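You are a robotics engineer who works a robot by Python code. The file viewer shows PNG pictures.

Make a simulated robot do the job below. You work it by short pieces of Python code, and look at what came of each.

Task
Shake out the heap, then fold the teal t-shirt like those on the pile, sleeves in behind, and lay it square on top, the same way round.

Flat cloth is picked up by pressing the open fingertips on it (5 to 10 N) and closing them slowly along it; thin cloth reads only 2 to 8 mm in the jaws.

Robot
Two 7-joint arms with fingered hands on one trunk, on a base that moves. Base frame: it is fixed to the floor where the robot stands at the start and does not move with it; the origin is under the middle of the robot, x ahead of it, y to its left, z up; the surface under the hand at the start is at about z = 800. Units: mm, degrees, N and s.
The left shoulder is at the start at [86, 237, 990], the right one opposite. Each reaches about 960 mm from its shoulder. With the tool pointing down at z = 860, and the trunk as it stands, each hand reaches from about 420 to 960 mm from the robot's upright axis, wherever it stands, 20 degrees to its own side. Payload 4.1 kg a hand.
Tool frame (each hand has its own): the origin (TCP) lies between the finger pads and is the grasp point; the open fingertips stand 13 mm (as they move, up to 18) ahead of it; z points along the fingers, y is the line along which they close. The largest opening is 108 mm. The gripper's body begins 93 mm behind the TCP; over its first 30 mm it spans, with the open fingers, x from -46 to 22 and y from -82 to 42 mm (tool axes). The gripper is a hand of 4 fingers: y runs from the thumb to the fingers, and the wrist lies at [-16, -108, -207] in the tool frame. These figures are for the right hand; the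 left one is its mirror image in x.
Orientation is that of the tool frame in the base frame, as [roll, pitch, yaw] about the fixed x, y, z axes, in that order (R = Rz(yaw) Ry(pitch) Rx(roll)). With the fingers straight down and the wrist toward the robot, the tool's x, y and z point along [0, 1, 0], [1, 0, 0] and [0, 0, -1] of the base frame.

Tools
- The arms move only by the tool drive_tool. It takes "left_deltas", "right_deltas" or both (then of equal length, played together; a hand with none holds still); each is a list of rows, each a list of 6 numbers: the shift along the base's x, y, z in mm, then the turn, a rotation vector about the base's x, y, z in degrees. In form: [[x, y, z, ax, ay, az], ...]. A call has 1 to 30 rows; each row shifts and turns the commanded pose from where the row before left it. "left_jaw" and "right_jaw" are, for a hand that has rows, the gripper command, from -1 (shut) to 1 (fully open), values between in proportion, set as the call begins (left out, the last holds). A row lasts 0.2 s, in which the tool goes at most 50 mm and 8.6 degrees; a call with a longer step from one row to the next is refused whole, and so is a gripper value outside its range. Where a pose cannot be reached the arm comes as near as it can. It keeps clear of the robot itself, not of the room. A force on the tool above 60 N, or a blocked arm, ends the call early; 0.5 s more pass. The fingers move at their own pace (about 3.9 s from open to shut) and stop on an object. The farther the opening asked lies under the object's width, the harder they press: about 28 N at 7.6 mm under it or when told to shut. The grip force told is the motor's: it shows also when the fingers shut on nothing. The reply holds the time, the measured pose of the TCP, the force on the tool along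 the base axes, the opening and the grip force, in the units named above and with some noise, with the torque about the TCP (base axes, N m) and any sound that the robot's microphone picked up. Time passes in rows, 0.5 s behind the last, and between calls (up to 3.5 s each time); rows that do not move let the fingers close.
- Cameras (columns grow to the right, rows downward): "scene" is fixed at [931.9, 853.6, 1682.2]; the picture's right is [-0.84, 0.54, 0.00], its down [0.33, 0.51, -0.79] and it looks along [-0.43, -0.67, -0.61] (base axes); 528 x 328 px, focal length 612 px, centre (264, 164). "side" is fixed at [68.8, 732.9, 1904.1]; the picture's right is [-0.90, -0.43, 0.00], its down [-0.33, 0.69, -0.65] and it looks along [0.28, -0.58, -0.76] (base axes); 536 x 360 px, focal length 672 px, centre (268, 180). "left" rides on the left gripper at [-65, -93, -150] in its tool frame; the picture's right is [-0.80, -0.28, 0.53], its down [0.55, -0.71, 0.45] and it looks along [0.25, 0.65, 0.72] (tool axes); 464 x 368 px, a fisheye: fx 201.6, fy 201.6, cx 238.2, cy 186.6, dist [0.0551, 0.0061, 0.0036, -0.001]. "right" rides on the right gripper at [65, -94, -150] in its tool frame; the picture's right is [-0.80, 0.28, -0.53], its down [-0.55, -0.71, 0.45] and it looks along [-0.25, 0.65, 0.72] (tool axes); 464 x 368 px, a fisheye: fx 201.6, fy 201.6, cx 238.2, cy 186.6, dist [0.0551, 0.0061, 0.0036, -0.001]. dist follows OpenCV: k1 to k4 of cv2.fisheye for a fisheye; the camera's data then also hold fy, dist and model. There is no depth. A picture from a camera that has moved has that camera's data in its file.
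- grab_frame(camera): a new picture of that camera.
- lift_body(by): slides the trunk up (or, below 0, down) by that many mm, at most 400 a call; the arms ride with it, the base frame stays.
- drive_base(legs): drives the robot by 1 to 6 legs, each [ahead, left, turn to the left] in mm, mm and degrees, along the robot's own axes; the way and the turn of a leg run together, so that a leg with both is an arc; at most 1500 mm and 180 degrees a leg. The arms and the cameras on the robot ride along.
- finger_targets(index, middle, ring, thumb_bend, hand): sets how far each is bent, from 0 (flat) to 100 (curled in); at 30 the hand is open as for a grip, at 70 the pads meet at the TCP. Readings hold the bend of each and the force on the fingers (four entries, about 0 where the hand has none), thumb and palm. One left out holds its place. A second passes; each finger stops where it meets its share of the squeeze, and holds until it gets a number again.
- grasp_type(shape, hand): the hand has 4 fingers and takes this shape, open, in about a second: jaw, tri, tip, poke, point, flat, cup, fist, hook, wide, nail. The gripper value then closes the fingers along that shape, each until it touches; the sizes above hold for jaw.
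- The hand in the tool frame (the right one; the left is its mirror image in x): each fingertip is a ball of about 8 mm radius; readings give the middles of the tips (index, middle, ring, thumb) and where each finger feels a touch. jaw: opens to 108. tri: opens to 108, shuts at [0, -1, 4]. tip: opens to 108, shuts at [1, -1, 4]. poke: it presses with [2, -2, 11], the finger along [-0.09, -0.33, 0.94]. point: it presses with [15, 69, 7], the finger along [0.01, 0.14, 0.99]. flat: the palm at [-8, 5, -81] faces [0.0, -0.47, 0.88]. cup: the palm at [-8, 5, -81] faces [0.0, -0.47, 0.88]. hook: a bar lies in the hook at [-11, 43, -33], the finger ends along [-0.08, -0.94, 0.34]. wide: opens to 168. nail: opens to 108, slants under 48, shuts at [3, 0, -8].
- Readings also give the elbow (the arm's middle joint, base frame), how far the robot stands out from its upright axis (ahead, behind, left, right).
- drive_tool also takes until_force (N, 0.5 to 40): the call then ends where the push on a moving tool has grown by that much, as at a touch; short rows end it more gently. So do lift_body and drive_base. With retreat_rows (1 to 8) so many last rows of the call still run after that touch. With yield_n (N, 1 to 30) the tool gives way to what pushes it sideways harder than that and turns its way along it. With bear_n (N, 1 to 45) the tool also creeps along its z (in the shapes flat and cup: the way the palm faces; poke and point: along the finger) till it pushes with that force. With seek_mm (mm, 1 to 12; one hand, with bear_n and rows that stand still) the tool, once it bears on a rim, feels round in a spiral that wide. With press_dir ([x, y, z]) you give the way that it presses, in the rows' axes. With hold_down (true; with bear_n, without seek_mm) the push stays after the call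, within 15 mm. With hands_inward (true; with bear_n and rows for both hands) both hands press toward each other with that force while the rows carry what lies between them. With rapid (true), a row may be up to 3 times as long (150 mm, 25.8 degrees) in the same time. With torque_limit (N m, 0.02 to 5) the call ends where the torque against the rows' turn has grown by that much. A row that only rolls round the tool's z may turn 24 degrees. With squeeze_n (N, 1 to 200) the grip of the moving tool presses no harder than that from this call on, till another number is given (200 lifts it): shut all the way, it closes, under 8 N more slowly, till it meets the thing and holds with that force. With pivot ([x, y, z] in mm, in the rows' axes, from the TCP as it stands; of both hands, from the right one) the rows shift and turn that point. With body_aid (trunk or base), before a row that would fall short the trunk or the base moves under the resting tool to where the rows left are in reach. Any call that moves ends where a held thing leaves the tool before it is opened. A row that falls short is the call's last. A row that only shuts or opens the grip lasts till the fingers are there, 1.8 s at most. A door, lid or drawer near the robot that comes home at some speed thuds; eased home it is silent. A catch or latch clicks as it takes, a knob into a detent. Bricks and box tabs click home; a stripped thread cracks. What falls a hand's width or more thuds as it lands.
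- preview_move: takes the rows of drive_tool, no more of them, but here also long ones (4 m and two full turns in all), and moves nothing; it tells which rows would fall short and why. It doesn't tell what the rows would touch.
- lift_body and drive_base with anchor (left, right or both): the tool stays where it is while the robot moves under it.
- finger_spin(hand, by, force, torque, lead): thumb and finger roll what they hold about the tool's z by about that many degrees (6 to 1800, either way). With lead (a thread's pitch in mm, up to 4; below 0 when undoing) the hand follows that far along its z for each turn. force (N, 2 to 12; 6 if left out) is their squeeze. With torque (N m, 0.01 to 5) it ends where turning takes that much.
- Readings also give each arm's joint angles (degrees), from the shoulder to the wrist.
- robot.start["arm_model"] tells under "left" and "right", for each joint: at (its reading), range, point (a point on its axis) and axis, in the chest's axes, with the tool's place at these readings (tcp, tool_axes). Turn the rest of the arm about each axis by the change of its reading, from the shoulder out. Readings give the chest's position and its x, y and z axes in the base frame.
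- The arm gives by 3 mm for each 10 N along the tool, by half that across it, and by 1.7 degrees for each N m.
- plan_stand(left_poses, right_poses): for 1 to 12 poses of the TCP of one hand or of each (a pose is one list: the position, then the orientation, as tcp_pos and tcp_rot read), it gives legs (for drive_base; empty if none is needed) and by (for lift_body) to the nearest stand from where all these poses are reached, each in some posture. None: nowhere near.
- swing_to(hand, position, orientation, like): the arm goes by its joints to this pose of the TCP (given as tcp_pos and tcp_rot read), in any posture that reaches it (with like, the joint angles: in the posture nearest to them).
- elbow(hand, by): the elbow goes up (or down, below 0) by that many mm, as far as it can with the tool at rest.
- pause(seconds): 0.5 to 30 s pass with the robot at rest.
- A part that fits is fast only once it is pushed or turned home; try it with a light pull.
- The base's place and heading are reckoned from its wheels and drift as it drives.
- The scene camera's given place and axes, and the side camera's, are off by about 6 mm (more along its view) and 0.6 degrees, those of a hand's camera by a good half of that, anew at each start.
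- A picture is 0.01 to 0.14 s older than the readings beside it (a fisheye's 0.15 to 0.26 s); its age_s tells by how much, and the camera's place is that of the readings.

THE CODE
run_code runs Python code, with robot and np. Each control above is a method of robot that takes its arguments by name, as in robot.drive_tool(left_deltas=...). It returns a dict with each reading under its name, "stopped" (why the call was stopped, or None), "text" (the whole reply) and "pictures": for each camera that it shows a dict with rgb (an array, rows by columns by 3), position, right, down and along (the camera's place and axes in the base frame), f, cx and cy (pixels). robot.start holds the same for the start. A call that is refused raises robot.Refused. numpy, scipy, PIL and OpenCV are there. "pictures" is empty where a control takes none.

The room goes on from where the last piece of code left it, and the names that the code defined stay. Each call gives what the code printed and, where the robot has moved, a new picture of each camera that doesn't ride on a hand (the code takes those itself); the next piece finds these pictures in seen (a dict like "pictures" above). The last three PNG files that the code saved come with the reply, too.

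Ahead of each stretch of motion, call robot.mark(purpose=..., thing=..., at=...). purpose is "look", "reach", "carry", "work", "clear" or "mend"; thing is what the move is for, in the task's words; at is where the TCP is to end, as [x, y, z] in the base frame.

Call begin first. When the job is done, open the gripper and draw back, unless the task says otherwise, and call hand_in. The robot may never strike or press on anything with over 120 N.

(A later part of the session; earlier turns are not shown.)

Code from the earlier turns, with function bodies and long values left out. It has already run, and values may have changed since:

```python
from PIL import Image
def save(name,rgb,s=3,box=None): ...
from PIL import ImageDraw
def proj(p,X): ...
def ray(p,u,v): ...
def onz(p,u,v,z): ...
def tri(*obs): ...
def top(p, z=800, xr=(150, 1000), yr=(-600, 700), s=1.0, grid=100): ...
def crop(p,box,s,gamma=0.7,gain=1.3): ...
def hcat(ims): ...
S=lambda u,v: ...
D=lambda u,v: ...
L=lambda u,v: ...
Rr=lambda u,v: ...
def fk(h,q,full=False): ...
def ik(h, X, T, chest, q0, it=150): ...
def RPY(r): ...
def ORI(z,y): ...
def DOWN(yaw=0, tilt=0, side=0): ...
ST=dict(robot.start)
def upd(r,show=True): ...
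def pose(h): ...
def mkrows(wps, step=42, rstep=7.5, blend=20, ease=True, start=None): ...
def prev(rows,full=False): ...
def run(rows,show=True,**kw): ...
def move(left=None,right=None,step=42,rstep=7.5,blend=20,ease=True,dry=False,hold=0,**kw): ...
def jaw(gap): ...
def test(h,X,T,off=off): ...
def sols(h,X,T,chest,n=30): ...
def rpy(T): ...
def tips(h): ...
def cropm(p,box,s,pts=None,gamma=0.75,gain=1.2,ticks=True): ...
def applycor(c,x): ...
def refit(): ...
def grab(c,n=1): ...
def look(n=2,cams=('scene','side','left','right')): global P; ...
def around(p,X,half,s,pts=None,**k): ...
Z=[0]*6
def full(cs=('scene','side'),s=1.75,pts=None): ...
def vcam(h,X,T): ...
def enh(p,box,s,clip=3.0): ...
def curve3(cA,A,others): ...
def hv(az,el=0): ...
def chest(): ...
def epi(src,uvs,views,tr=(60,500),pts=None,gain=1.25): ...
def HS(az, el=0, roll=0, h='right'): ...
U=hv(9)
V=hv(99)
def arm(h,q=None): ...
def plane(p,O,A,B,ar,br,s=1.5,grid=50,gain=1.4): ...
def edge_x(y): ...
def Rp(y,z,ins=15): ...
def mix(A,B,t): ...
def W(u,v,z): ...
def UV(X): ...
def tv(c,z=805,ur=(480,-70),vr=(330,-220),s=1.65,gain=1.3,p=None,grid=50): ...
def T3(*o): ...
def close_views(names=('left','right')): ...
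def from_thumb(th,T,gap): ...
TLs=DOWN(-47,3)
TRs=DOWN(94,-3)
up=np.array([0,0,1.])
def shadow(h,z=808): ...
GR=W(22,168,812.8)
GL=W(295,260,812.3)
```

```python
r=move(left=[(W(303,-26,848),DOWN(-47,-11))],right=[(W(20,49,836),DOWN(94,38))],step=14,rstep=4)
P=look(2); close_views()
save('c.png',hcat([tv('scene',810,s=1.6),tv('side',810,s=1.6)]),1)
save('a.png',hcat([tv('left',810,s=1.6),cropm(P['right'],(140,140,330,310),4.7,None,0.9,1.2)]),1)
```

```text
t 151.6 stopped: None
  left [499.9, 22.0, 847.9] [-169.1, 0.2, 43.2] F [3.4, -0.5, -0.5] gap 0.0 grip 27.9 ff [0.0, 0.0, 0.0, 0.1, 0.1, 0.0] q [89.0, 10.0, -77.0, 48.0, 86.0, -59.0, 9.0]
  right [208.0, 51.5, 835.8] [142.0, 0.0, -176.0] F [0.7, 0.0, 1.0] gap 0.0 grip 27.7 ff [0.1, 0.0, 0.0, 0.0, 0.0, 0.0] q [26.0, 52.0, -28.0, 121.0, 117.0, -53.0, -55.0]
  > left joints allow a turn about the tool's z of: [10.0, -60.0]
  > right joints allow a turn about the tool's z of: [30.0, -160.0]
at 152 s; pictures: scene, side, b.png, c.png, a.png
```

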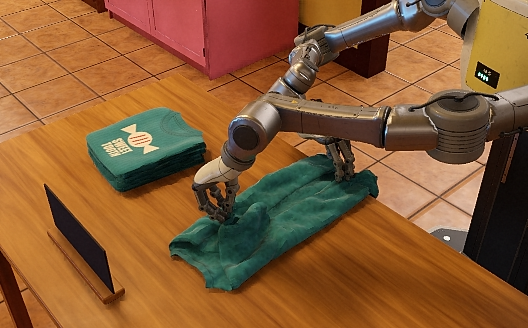

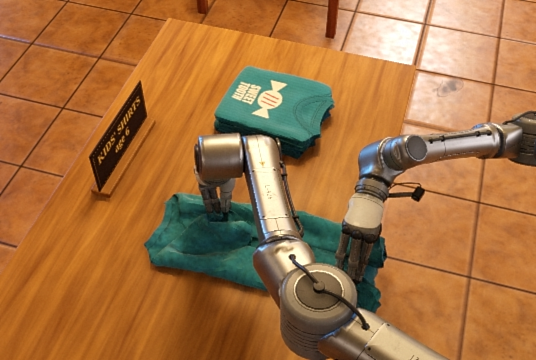

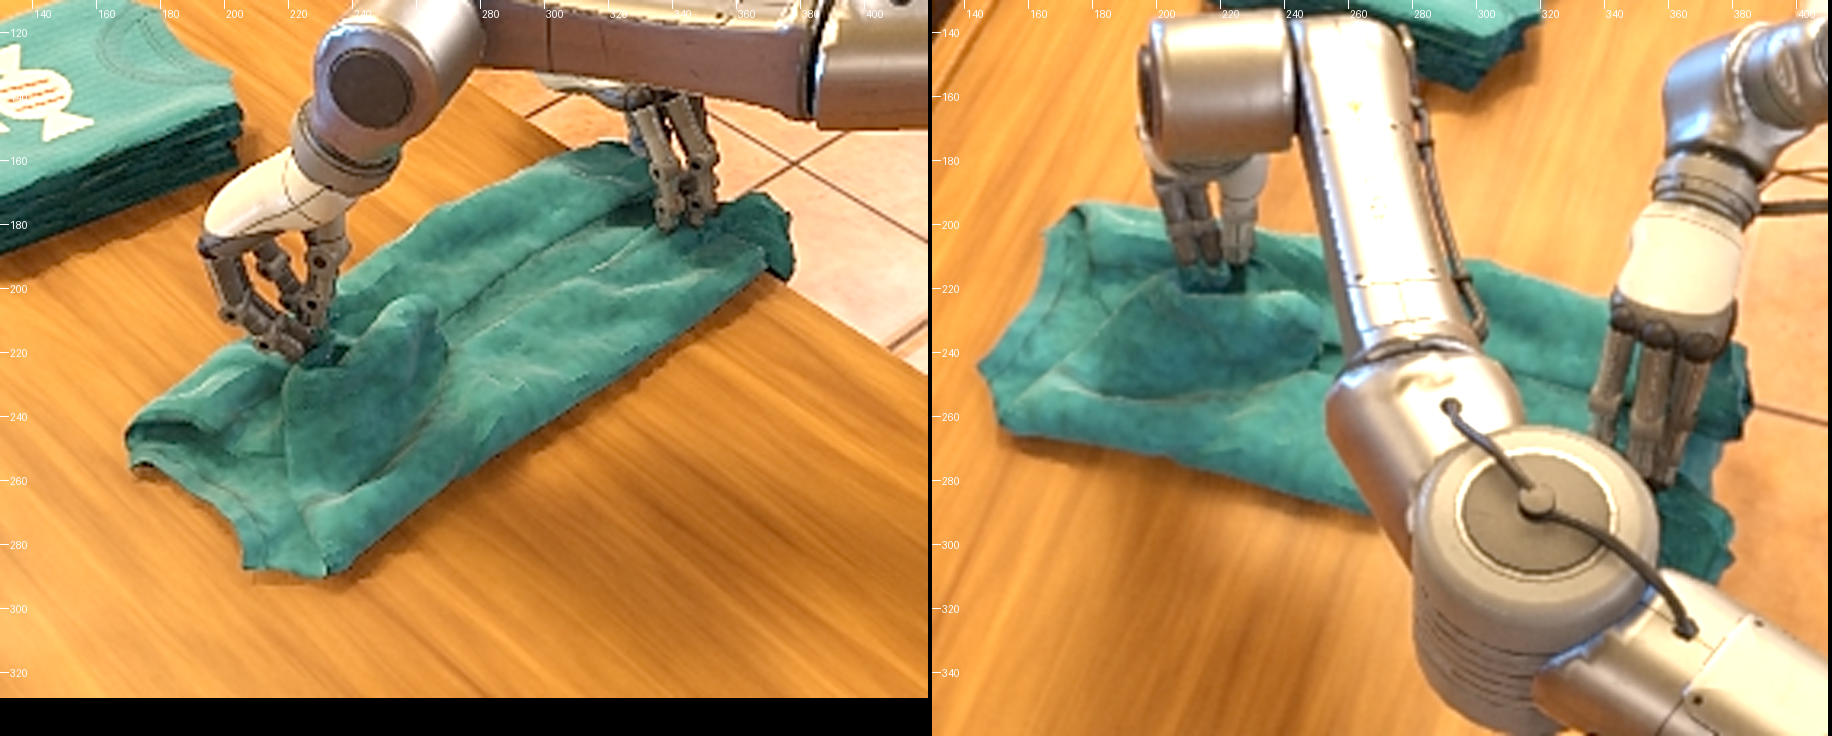

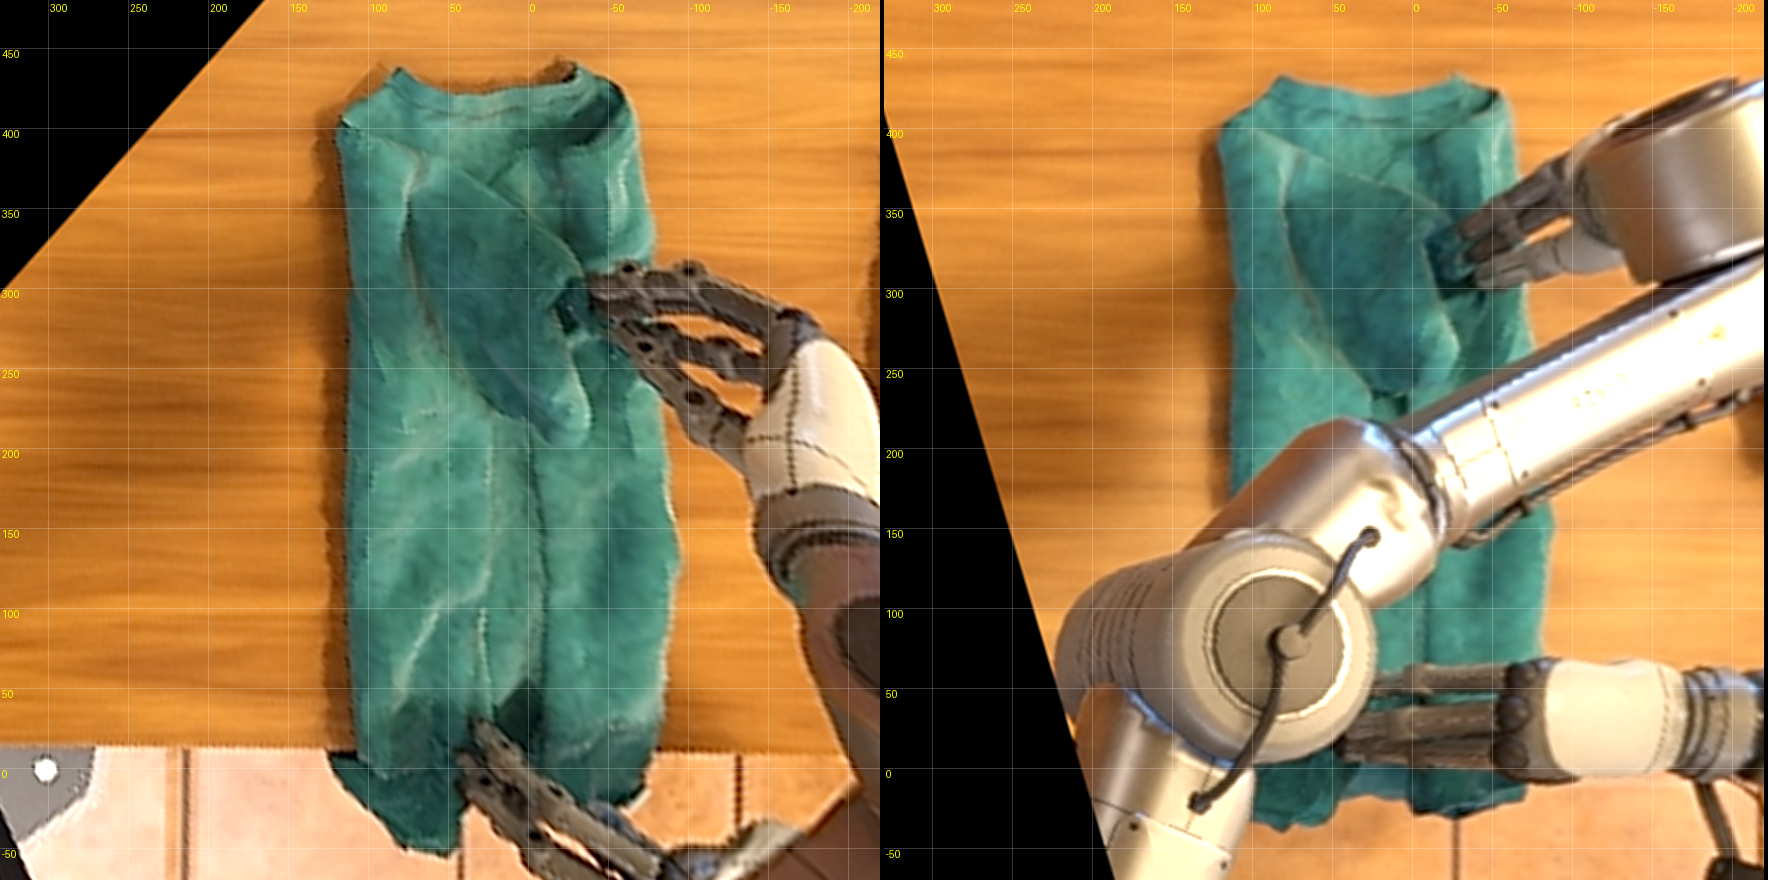

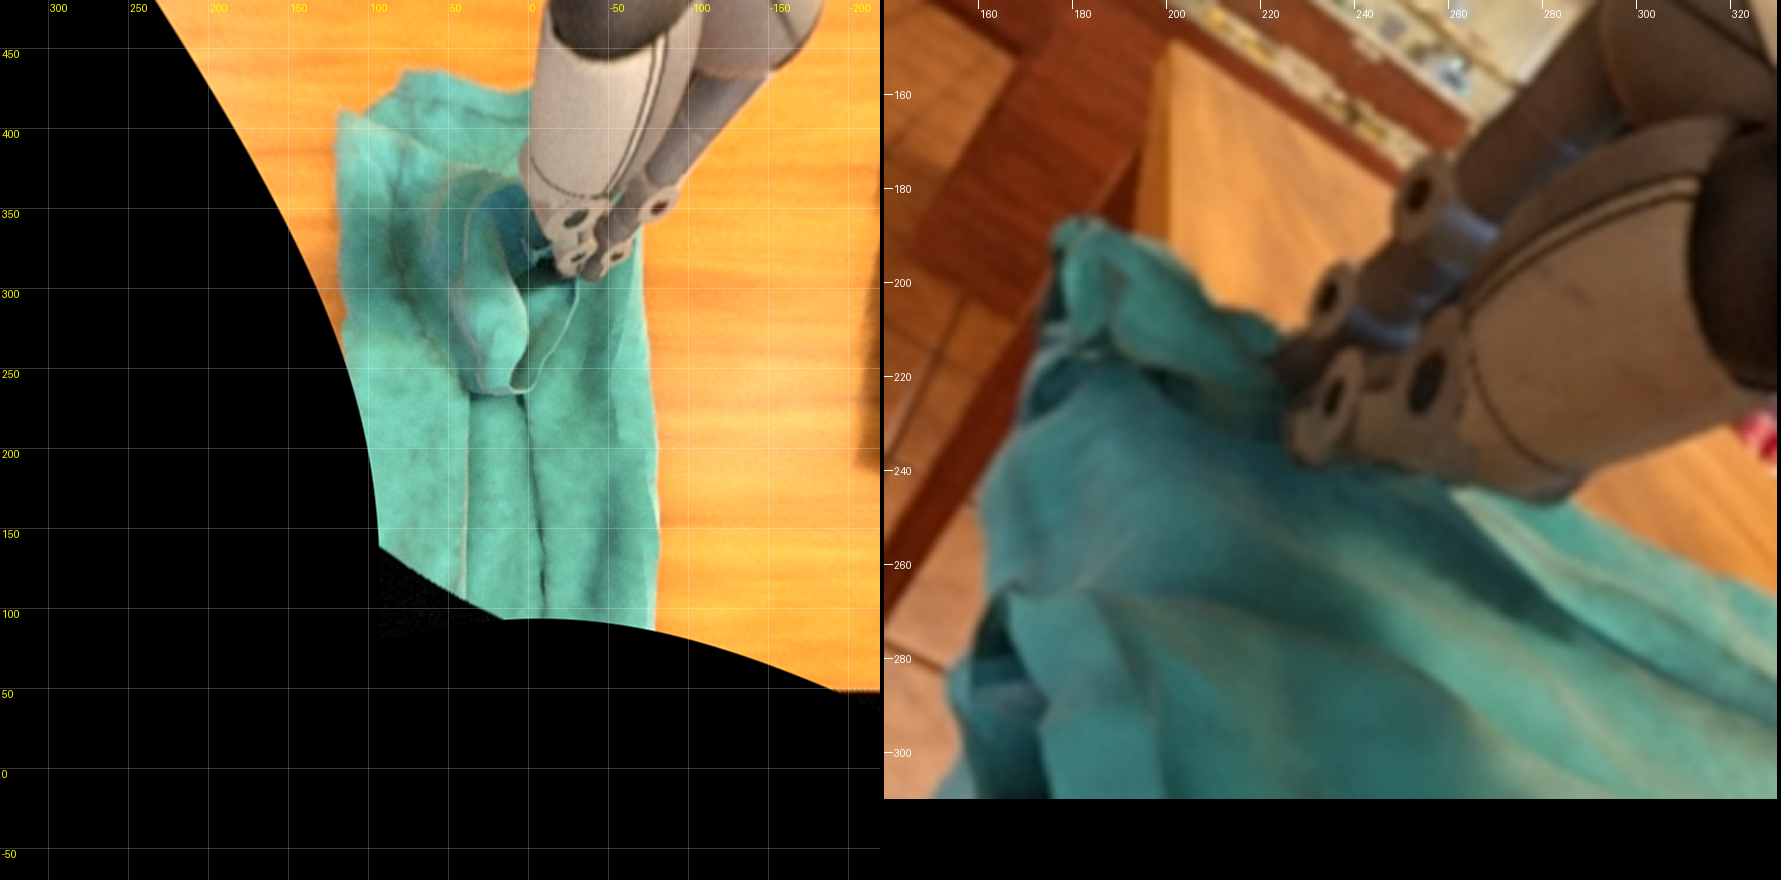

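```python
r=move(left=[(W(303,-29,838),DOWN(-47,-11))],right=[(W(20,45,830),DOWN(94,38))],step=8,rstep=4)
robot.mark(purpose='clear',thing='left flap of the teal t-shirt',at=[float(x) for x in W(310,-45,900)])
r=run({'left':[Z]*5,'right':[Z]*5},left_jaw=jaw(24),right_jaw=jaw(26))
P=look(1); close_views()
for h in ('left','right'):
    print(h,UV(pose(h)[0]),[UV(t).tolist() for t in tips(h)])
```

```text
t 153.7 stopped: None
  left [499.9, 19.1, 838.5] [-169.0, 0.2, 42.7] F [3.0, -2.1, 0.6] gap 0.0 grip 27.9 ff [0.1, 0.1, 0.1, 0.1, 0.0, 0.0] q [88.0, 8.0, -77.0, 46.0, 86.0, -58.0, 8.0]
  right [208.8, 46.9, 830.1] [142.1, 0.0, -176.0] F [0.9, 0.5, 1.7] gap 0.0 grip 28.3 ff [0.0, 0.1, 0.0, 0.0, 0.0, 0.0] q [26.0, 52.0, -28.0, 120.0, 118.0, -54.0, -56.0]
  > left joints allow a turn about the tool's z of: [10.0, -60.0]
  > right joints allow a turn about the tool's z of: [30.0, -160.0]
t 155.4 stopped: None
  left [499.6, 19.3, 838.2] [-169.0, 0.2, 42.7] F [3.1, -2.1, 0.5] gap 24.8 grip 0.1 ff [0.0, 0.0, 0.0, 0.1, 0.0, 0.0] q [88.0, 9.0, -77.0, 47.0, 86.0, -58.0, 8.0]
  right [208.8, 46.9, 830.1] [142.0, 0.0, -175.9] F [0.8, 0.5, 1.8] gap 28.2 grip 0.0 ff [0.0, 0.1, 0.0, 0.0, 0.0, 0.1] q [26.0, 52.0, -28.0, 120.0, 118.0, -54.0, -56.0]
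  > left joints allow a turn about the tool's z of: [10.0, -60.0]
  > right joints allow a turn about the tool's z of: [30.0, -160.0]
left [302.9 -28.4 838.2] [[307.3, -48.7, 830.6], [321.6, -38.5, 830.0], [336.9, -29.2, 832.8], [293.1, -10.9, 839.2]]
right [ 20.   44.3 830.1] [[12.3, 64.0, 839.8], [31.6, 62.3, 839.7], [49.6, 58.3, 843.1], [20.0, 28.5, 814.5]]
at 156 s; pictures: scene, side, a.png, b.png
```

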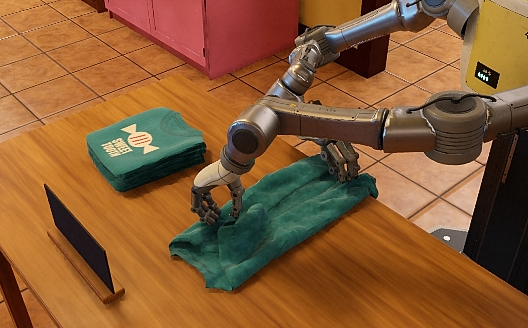

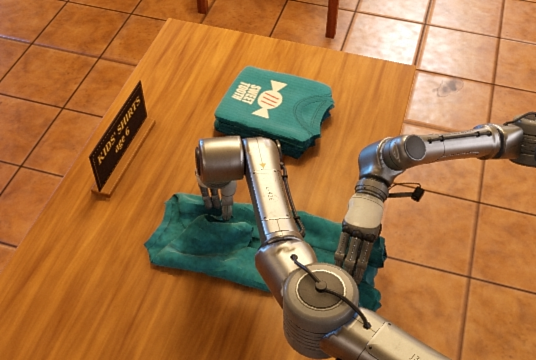

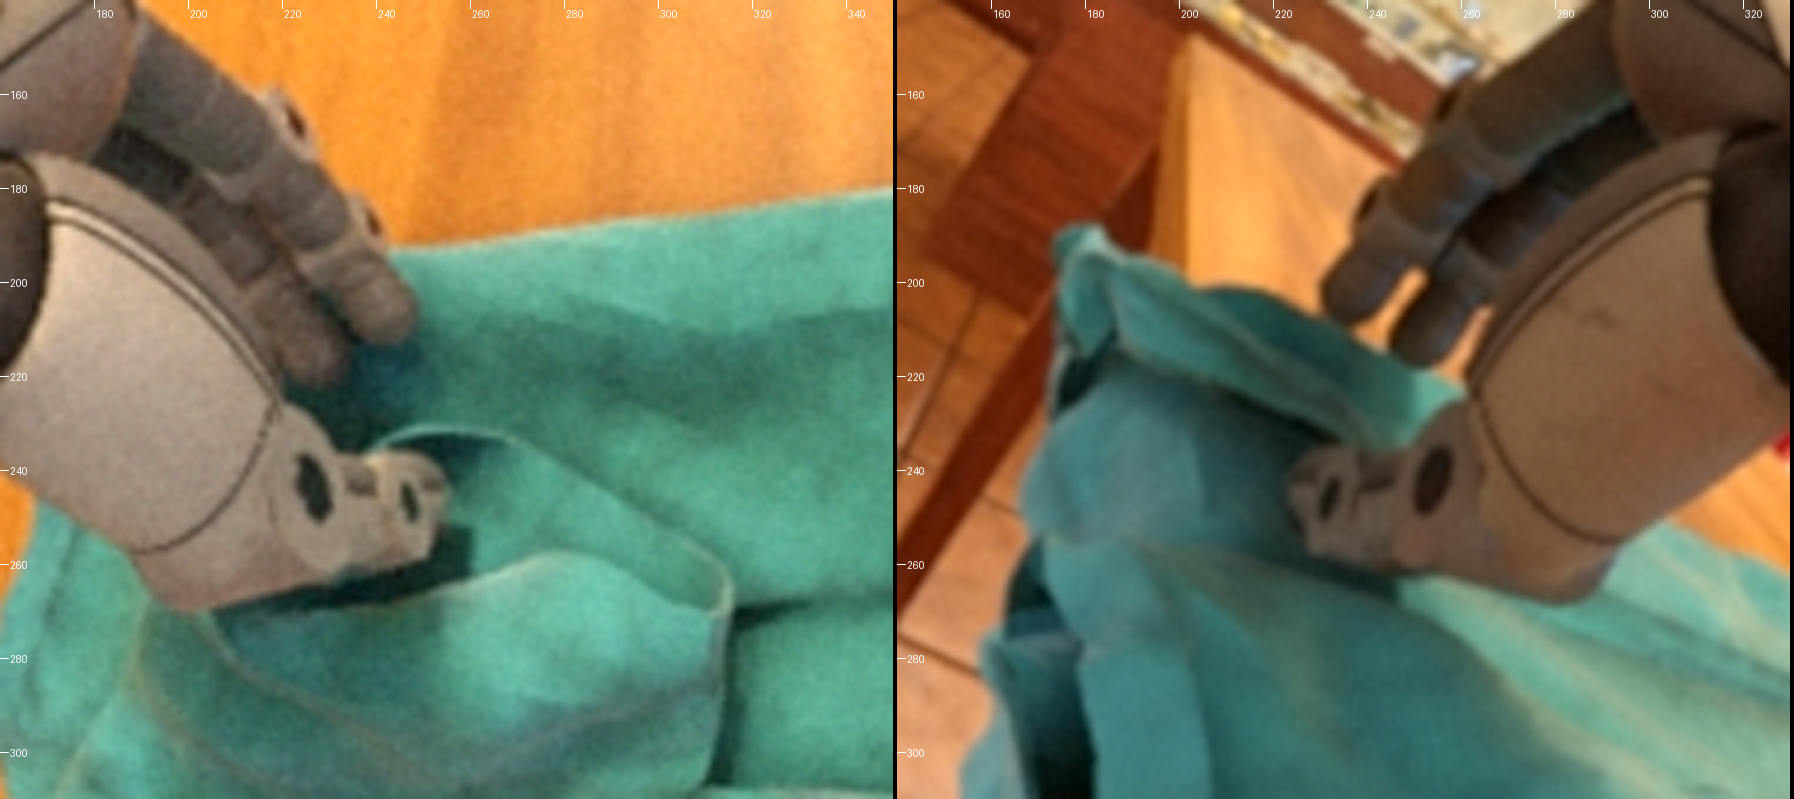

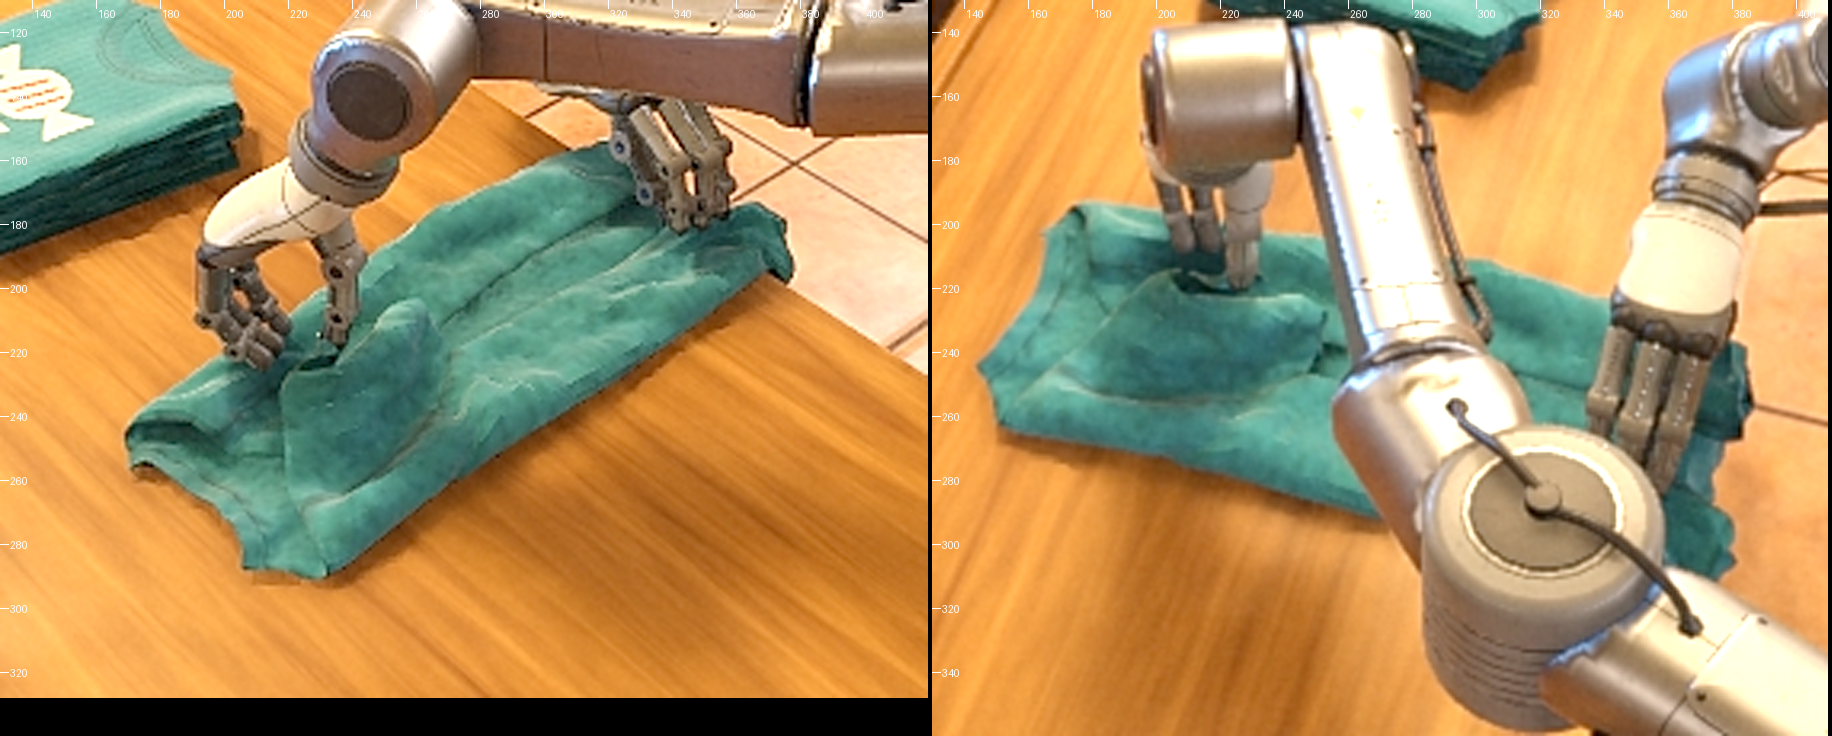

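```python
print(DOWN(0,0,10)[:,2])
def chain(h,seq,q=None,show=True):
    q=np.array(ST[h+'_joint angles'] if q is None else q,float); out=[]
    X0,T0=pose(h); c0=chest()
    for (X,T,c) in seq:
        for t in np.linspace(0,1,7)[1:]:
            cc=(c0[0]+(c[0]-c0[0])*t,c0[1]+(c[1]-c0[1])*t)
            q,e,er=ik(h,X0+(X-X0)*t,mix(T0,T,t),cc,q)
        X0,T0,c0=X,T,c
        if show: print(h,UV(X),q.round().tolist(),round(e,1),round(er,1))
        out.append(q)
    return out
c0=chest()
def cb(du,dv=0,dz=0,turn=0): return (c0[0]+U*du+V*dv+np.array([0,0,dz]),c0[1]+turn)
for back in (-200,-280):
  c1=cb(back)
  chain('left',[(W(330,10,900),DOWN(-35,-5),c0),(W(410,100,850),DOWN(-10,0),c0),(W(410,100,813),DOWN(-10,0),c0),(W(340,98,890),DOWN(-10,15),c0),(W(340+back,98,890),DOWN(-10,15),c1),(W(-30,92,835),DOWN(-10,45),c1),(W(-10,88,812),DOWN(-12,50),c1),(W(-40,88,795),DOWN(-12,50),c1),(W(60,88,1130),DOWN(-12,30),c1)])
  chain('right',[(W(30,10,900),DOWN(85,25),c0),(W(412,-45,850),DOWN(24,0),c0),(W(412,-45,813),DOWN(24,0),c0),(W(340,-47,890),DOWN(24,15),c0),(W(340+back,-47,890),DOWN(24,15),c1),(W(-30,-53,835),DOWN(28,45),c1),(W(-10,-50,812),DOWN(30,50),c1),(W(-40,-50,795),DOWN(30,50),c1),(W(60,-50,1130),DOWN(30,30),c1)])
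```

```text
[ 0.          0.17364818 -0.98480775]
left [330.  10. 900.] [89.0, 20.0, -78.0, 61.0, 78.0, -56.0, 28.0] 0.2 0.0
left [410. 100. 850.] [84.0, 23.0, -83.0, 57.0, 64.0, -52.0, 52.0] 0.0 0.0
left [410. 100. 813.] [81.0, 21.0, -85.0, 55.0, 62.0, -49.0, 53.0] 0.0 0.0
left [340.  98. 890.] [79.0, 36.0, -84.0, 91.0, 33.0, -58.0, 82.0] 0.0 0.0
left [140.  98. 890.] [79.0, 36.0, -84.0, 91.0, 33.0, -58.0, 82.0] 0.0 0.0
left [-30.  92. 835.] [60.0, 33.0, -94.0, 112.0, -27.0, -85.0, 106.0] 0.0 0.0
left [-10.  88. 812.] [58.0, 33.0, -96.0, 104.0, -35.0, -79.0, 113.0] 0.1 0.0
left [-40.  88. 795.] [56.0, 31.0, -97.0, 106.0, -38.0, -83.0, 112.0] 0.0 0.0
left [  60.   88. 1130.] [91.0, 44.0, -71.0, 112.0, 34.0, -76.0, 83.0] 0.1 0.0
right [ 30.  10. 900.] [34.0, 64.0, -30.0, 130.0, 106.0, -49.0, -30.0] 0.0 0.0
right [412. -45. 850.] [74.0, 26.0, -56.0, 50.0, 63.0, -56.0, 13.0] 0.1 0.0
right [412. -45. 813.] [72.0, 24.0, -57.0, 47.0, 63.0, -53.0, 12.0] 0.0 0.0
right [340. -47. 890.] [59.0, 42.0, -51.0, 90.0, 42.0, -53.0, 37.0] 0.0 0.0
right [140. -47. 890.] [59.0, 42.0, -51.0, 90.0, 42.0, -53.0, 37.0] 0.0 0.0
right [-30. -53. 835.] [14.0, 42.0, -34.0, 116.0, -6.0, -26.0, 49.0] 0.0 0.0
right [-10. -50. 812.] [13.0, 36.0, -32.0, 108.0, -9.0, -14.0, 46.0] 0.1 0.0
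right [-40. -50. 795.] [7.0, 35.0, -31.0, 110.0, -11.0, -13.0, 45.0] 0.0 0.0
right [  60.  -50. 1130.] [71.0, 63.0, -49.0, 113.0, 53.0, -51.0, 46.0] 0.1 0.0
left [330.  10. 900.] [89.0, 20.0, -78.0, 61.0, 78.0, -56.0, 28.0] 0.2 0.0
left [410. 100. 850.] [84.0, 23.0, -83.0, 57.0, 64.0, -52.0, 52.0] 0.0 0.0
left [410. 100. 813.] [81.0, 21.0, -85.0, 55.0, 62.0, -49.0, 53.0] 0.0 0.0
left [340.  98. 890.] [79.0, 36.0, -84.0, 91.0, 33.0, -58.0, 82.0] 0.0 0.0
left [ 60.  98. 890.] [79.0, 36.0, -84.0, 91.0, 33.0, -58.0, 82.0] 0.0 0.0
left [-30.  92. 835.] [60.0, 34.0, -88.0, 101.0, -25.0, -71.0, 107.0] 0.0 0.0
left [-10.  88. 812.] [58.0, 33.0, -90.0, 92.0, -35.0, -66.0, 115.0] 0.2 0.0
left [-40.  88. 795.] [56.0, 32.0, -91.0, 94.0, -37.0, -69.0, 114.0] 0.0 0.0
left [  60.   88. 1130.] [93.0, 43.0, -76.0, 97.0, 36.0, -63.0, 79.0] 0.1 0.0
right [ 30.  10. 900.] [34.0, 64.0, -30.0, 130.0, 106.0, -49.0, -30.0] 0.0 0.0
right [412. -45. 850.] [74.0, 26.0, -56.0, 50.0, 63.0, -56.0, 13.0] 0.1 0.0
right [412. -45. 813.] [72.0, 24.0, -57.0, 47.0, 63.0, -53.0, 12.0] 0.0 0.0
right [340. -47. 890.] [59.0, 42.0, -51.0, 90.0, 42.0, -53.0, 37.0] 0.0 0.0
right [ 60. -47. 890.] [59.0, 42.0, -51.0, 90.0, 42.0, -53.0, 37.0] 0.0 0.0
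right [-30. -53. 835.] [24.0, 38.0, -36.0, 103.0, 0.0, -23.0, 45.0] 0.0 0.0
right [-10. -50. 812.] [23.0, 32.0, -33.0, 95.0, -2.0, -11.0, 42.0] 0.1 0.0
right [-40. -50. 795.] [18.0, 32.0, -32.0, 98.0, -4.0, -11.0, 41.0] 0.0 0.0
right [  60.  -50. 1130.] [78.0, 56.0, -56.0, 96.0, 58.0, -44.0, 38.0] 0.1 0.0
at 156 s; pictures: none, as the robot has not moved
```

```python
TLh=DOWN(-4,0,-6); TRh=DOWN(20,0,6)
GL=W(409,100,812.5); GR=W(417,-42,812.5)
L=[(W(307,-33,875),DOWN(-47,-9)),(W(330,20,905),DOWN(-35,-5)),(W(395,95,895),DOWN(-12,0,-4)),(GL+up*62,TLh),(GL+up*42,TLh)]
R=[(W(20,22,862),DOWN(94,36)),(W(60,0,905),DOWN(82,24)),(W(250,-40,915),DOWN(45,8,3)),(GR+up*72-U*15,TRh),(GR+up*42,TRh)]
rows=mkrows({'left':L,'right':R},step=40,rstep=7.5)
print(len(rows['left'])); r=prev(rows)
if 'every row' in r['text']:
    r=run({h:v[:3] for h,v in rows.items()}) if False else None
    robot.mark(purpose='reach',thing='shoulder corners of the teal t-shirt',at=[float(x) for x in GL])
    r=run(rows,left_jaw=jaw(32),right_jaw=jaw(32))
    P=look(2)
    save('a.png',hcat([cropm(P[h],(120,120,380,350) if h=='left' else (110,120,370,350),3.5,shadow(h),0.9,1.2) for h in ('left','right')]),1)
    save('b.png',hcat([cropm(P['scene'],(130,110,420,328),3.2,None,0.75,1.4),cropm(P['side'],(130,130,410,360),3.2,None,0.75,1.4)]),1)
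    save('c.png',hcat([tv('left',810,s=1.6),tv('right',810,s=1.6)]),1)
```

```text
15
preview: every row is in reach
left fingertips at the last pose, as now bent (base frame): [[603.0, 153.0, 852.0], [605.0, 171.0, 850.0], [606.0, 189.0, 851.0], [564.0, 165.0, 851.0]]
right fingertips at the last pose, as now bent (base frame): [[631.0, 41.0, 852.0], [637.0, 23.0, 850.0], [644.0, 6.0, 852.0], [594.0, 16.0, 852.0]]
t 161.5 stopped: None
  left [584.4, 162.8, 854.6] [179.8, 5.7, 86.1] F [0.0, 0.3, 1.1] gap 31.2 grip 0.1 ff [0.0, 0.1, 0.0, 0.1, 0.1, 0.0] q [83.0, 26.0, -82.0, 62.0, 62.0, -53.0, 62.0]
  right [614.8, 25.3, 854.7] [-179.9, -5.8, 110.1] F [1.0, -0.6, -1.0] gap 32.8 grip 0.0 ff [0.0, 0.1, 0.0, 0.1, 0.0, 0.0] q [74.0, 25.0, -53.0, 48.0, 66.0, -57.0, 16.0]
  > left joints allow a turn about the tool's z of: [40.0, -40.0]
  > right joints allow a turn about the tool's z of: [40.0, -10.0]
at 162 s; pictures: scene, side, a.png, b.png, c.png
```

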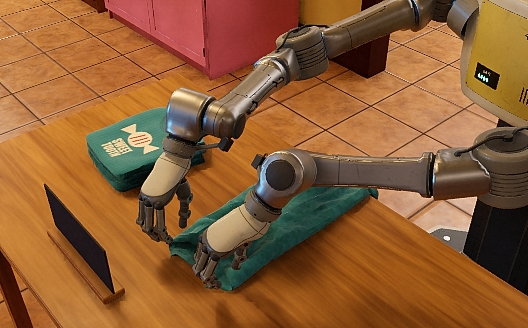

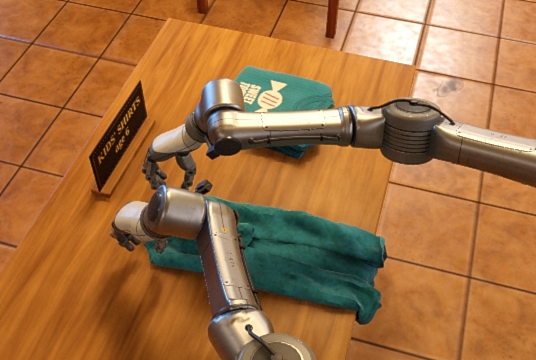

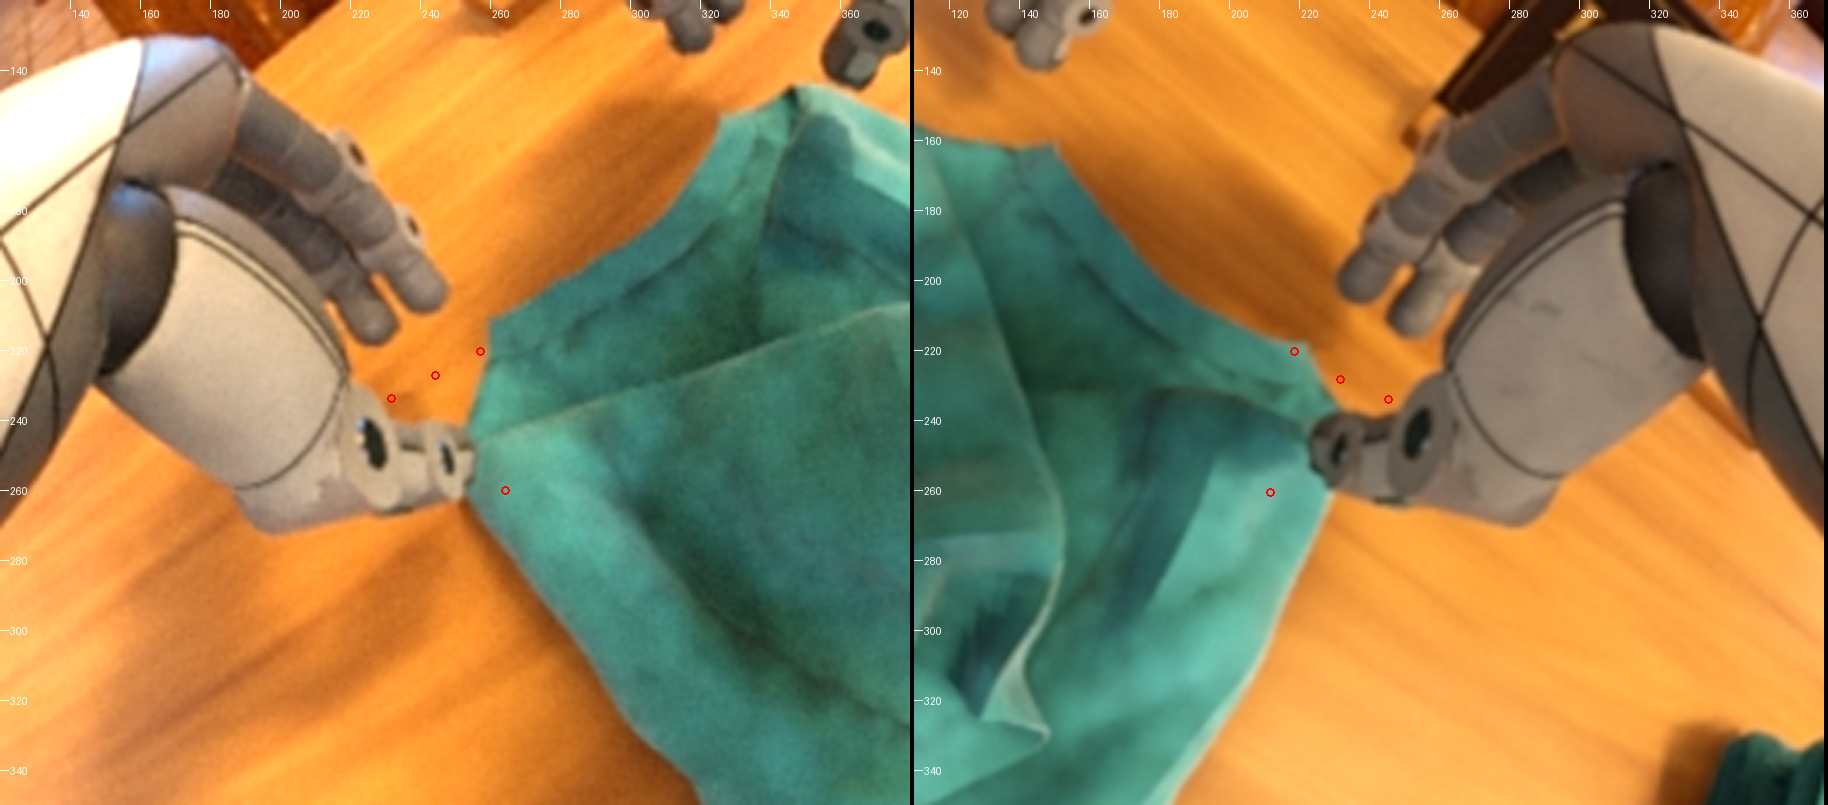

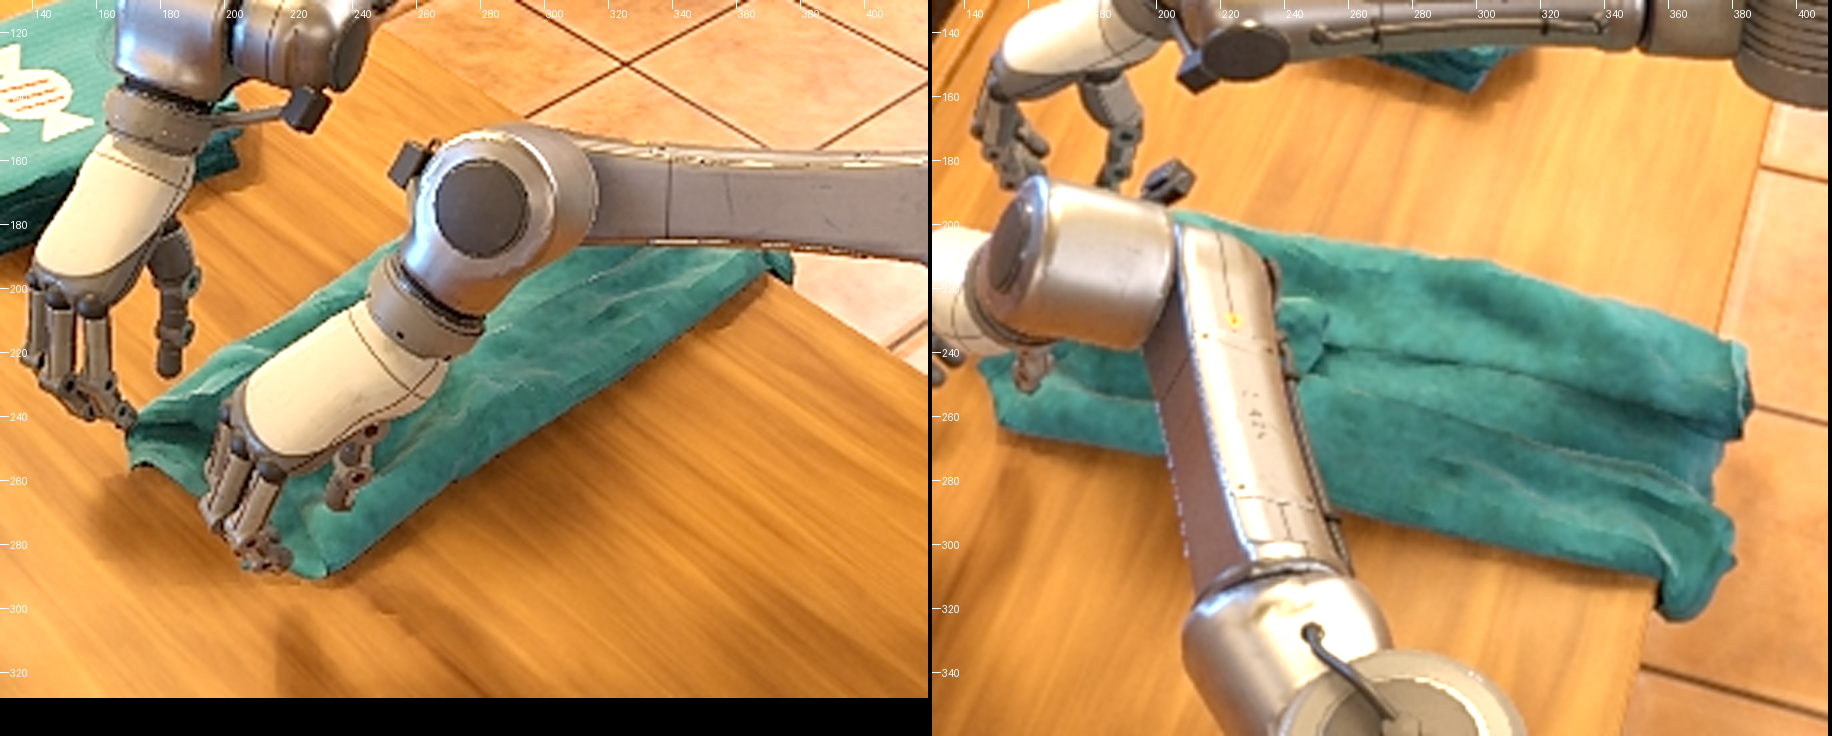

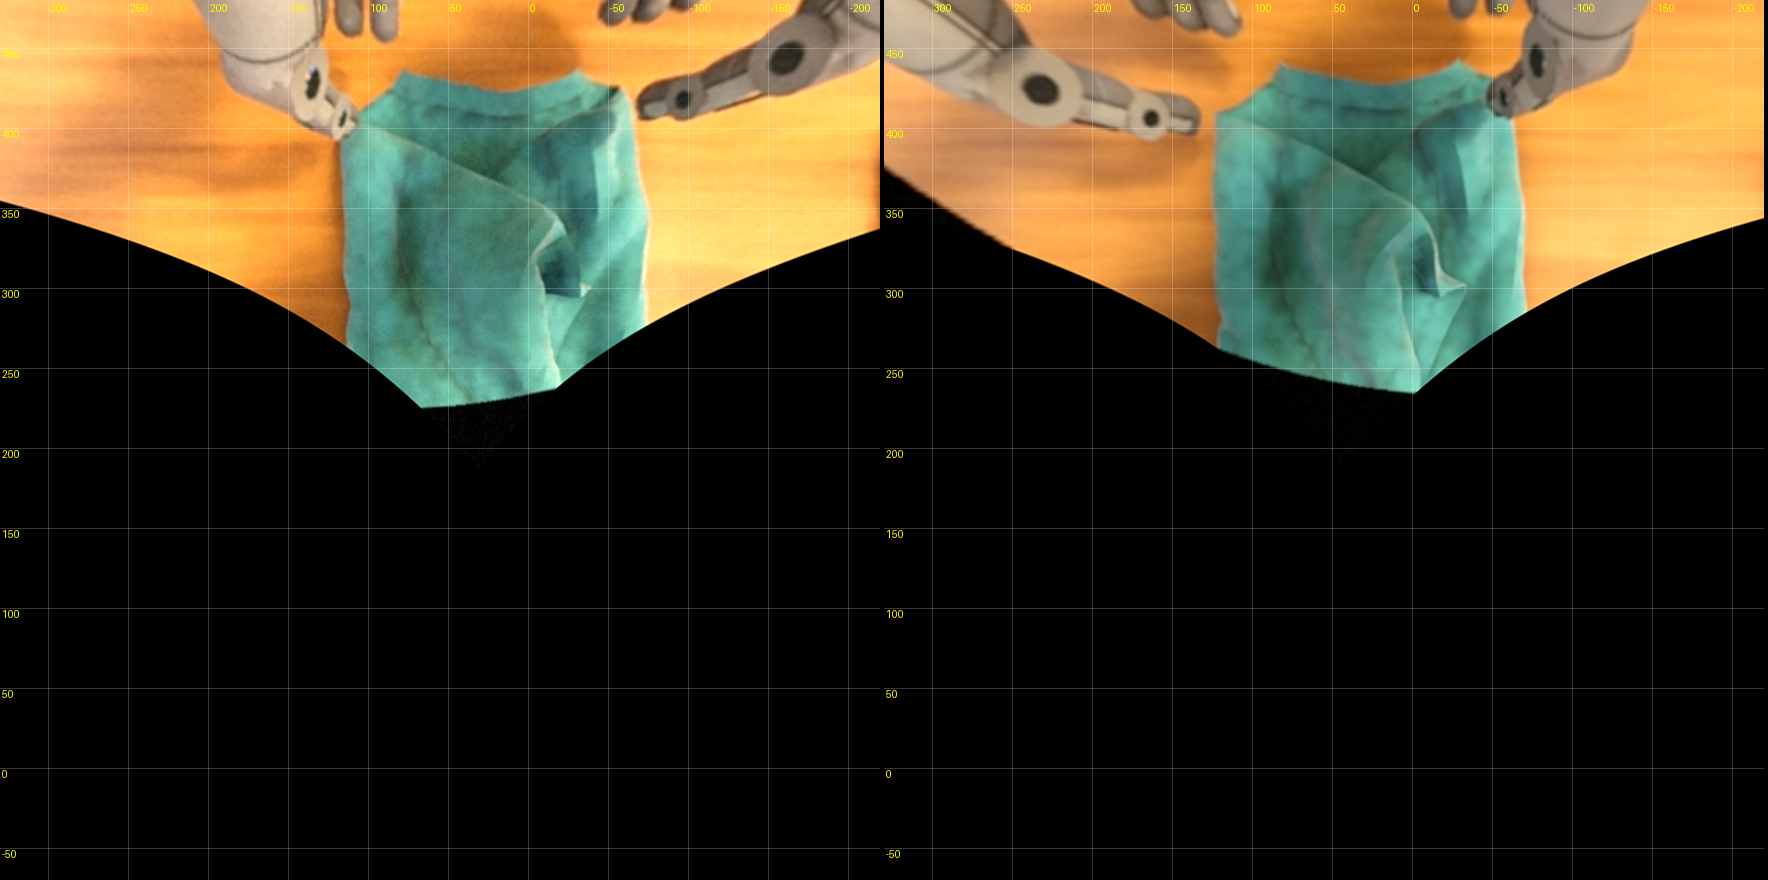

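```python
P=look(3)
def tvp(c,z,ur,vr,s,pts=None,rad=8,gain=1.2,grid=20):
    im=Image.fromarray(tv(c,z,ur,vr,s,gain,grid=grid)); d=ImageDraw.Draw(im,'RGBA')
    if pts is not None:
        for X in pts:
            u,v,_=UV(X); a=(vr[0]-v)*s; b=(ur[0]-u)*s; d.ellipse([a-rad*s,b-rad*s,a+rad*s,b+rad*s],outline=(255,0,0,255),width=2)
    return np.array(im)
pts=np.vstack([tips('left'),tips('right')])
save('a.png',np.vstack([tvp('left',808,(470,360),(150,-100),4.5,pts),tvp('right',808,(470,360),(150,-100),4.5,pts)]),1)
save('b.png',cropm(P['side'],(310,215,410,335),8,None,0.7,1.5),1)
```

```text
at 162 s; pictures: a.png, b.png
```

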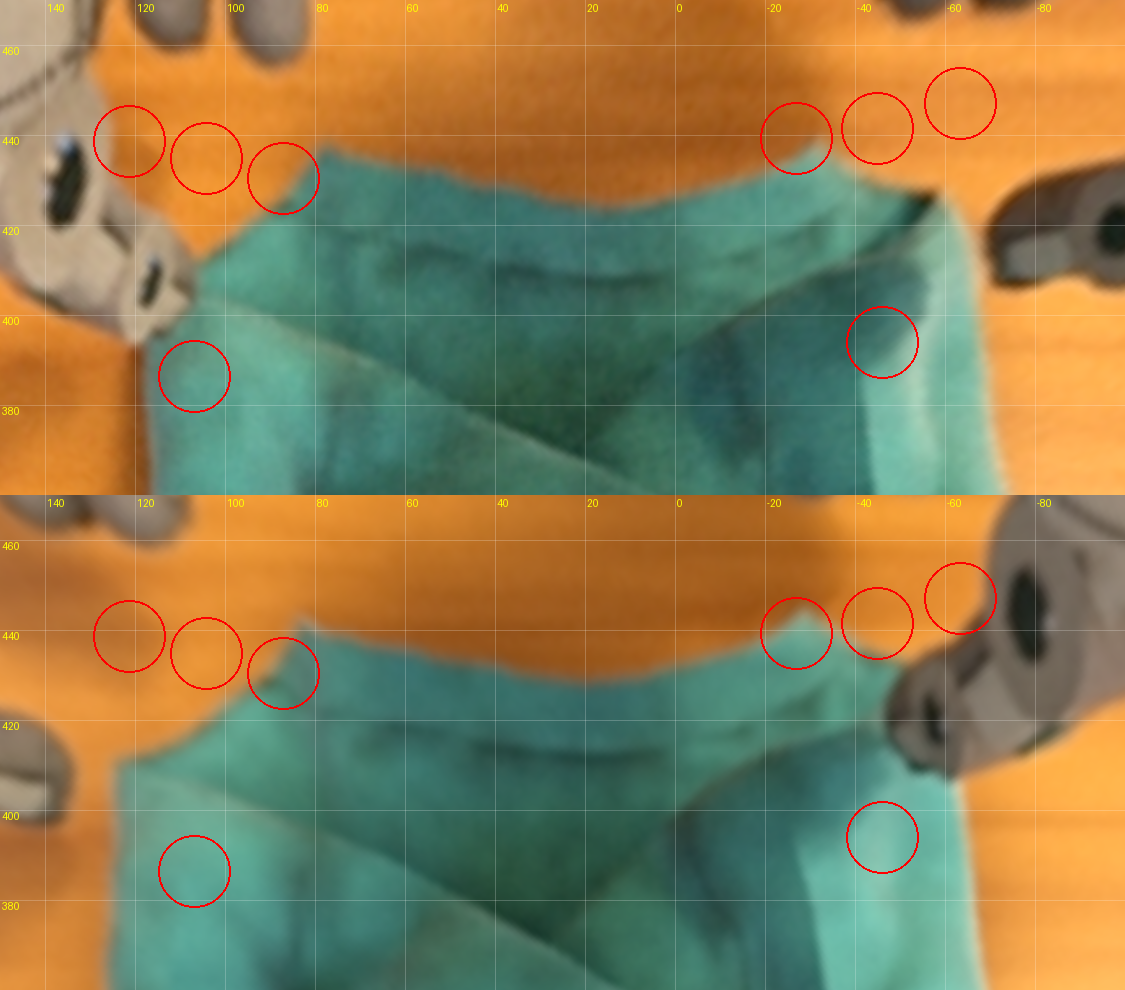

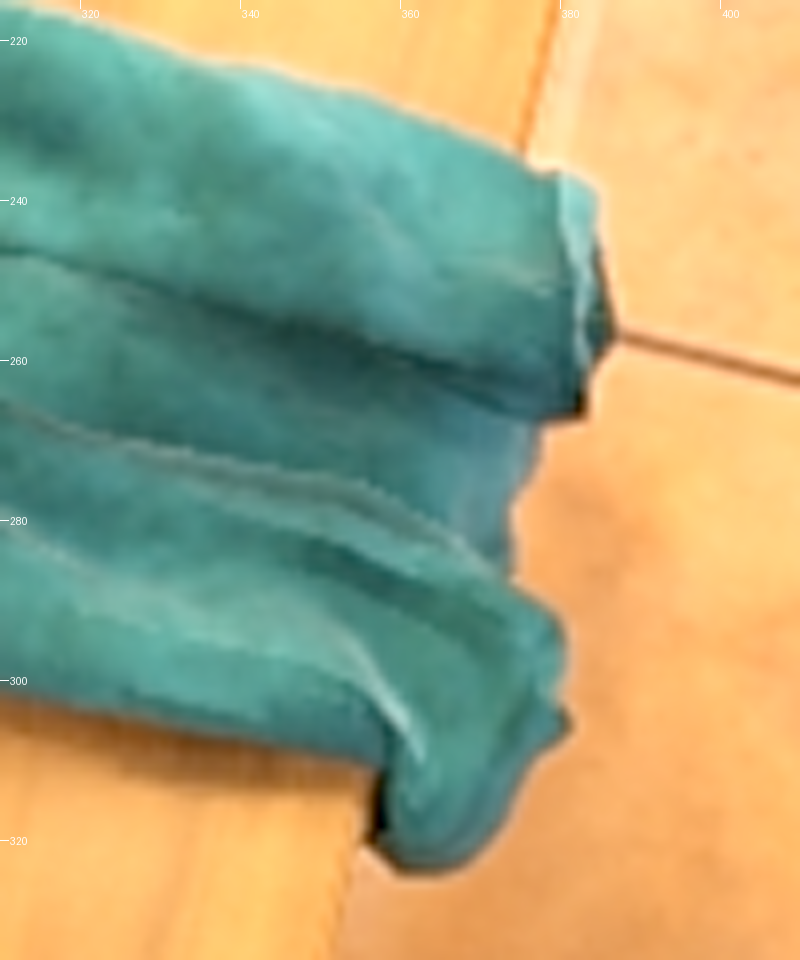

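```python
P=look(2)
for h in ('left','right'):
    print(h,UV(pose(h)[0]),ST[h+'_finger_gap'],[UV(t).tolist() for t in tips(h)], P[h]['position'])
print(ST['time'],ST['robot x, y, heading'])
pts=np.vstack([tips('left'),tips('right')])
save('a.png',np.vstack([tvp('left',808,(470,360),(150,-100),4.0,pts),tvp('right',808,(470,360),(150,-100),4.0,pts)]),1)
save('b.png',full(('scene','side'),1.75),1)
```

```text
left [409.1 100.  854.6] 31.2 [[430.3, 87.0, 852.0], [434.7, 104.2, 849.8], [438.6, 121.3, 851.8], [386.3, 106.8, 851.9]] [ 486.7  118.7 1010.2]
right [417.6 -40.5 854.7] 32.8 [[439.2, -26.9, 851.4], [441.5, -45.1, 850.0], [447.1, -63.4, 851.2], [393.9, -46.0, 851.9]] [ 509.6   40.2 1011.1]
161.5 [-271.5, 138.6, 0.4]
at 162 s; pictures: a.png, b.png
```

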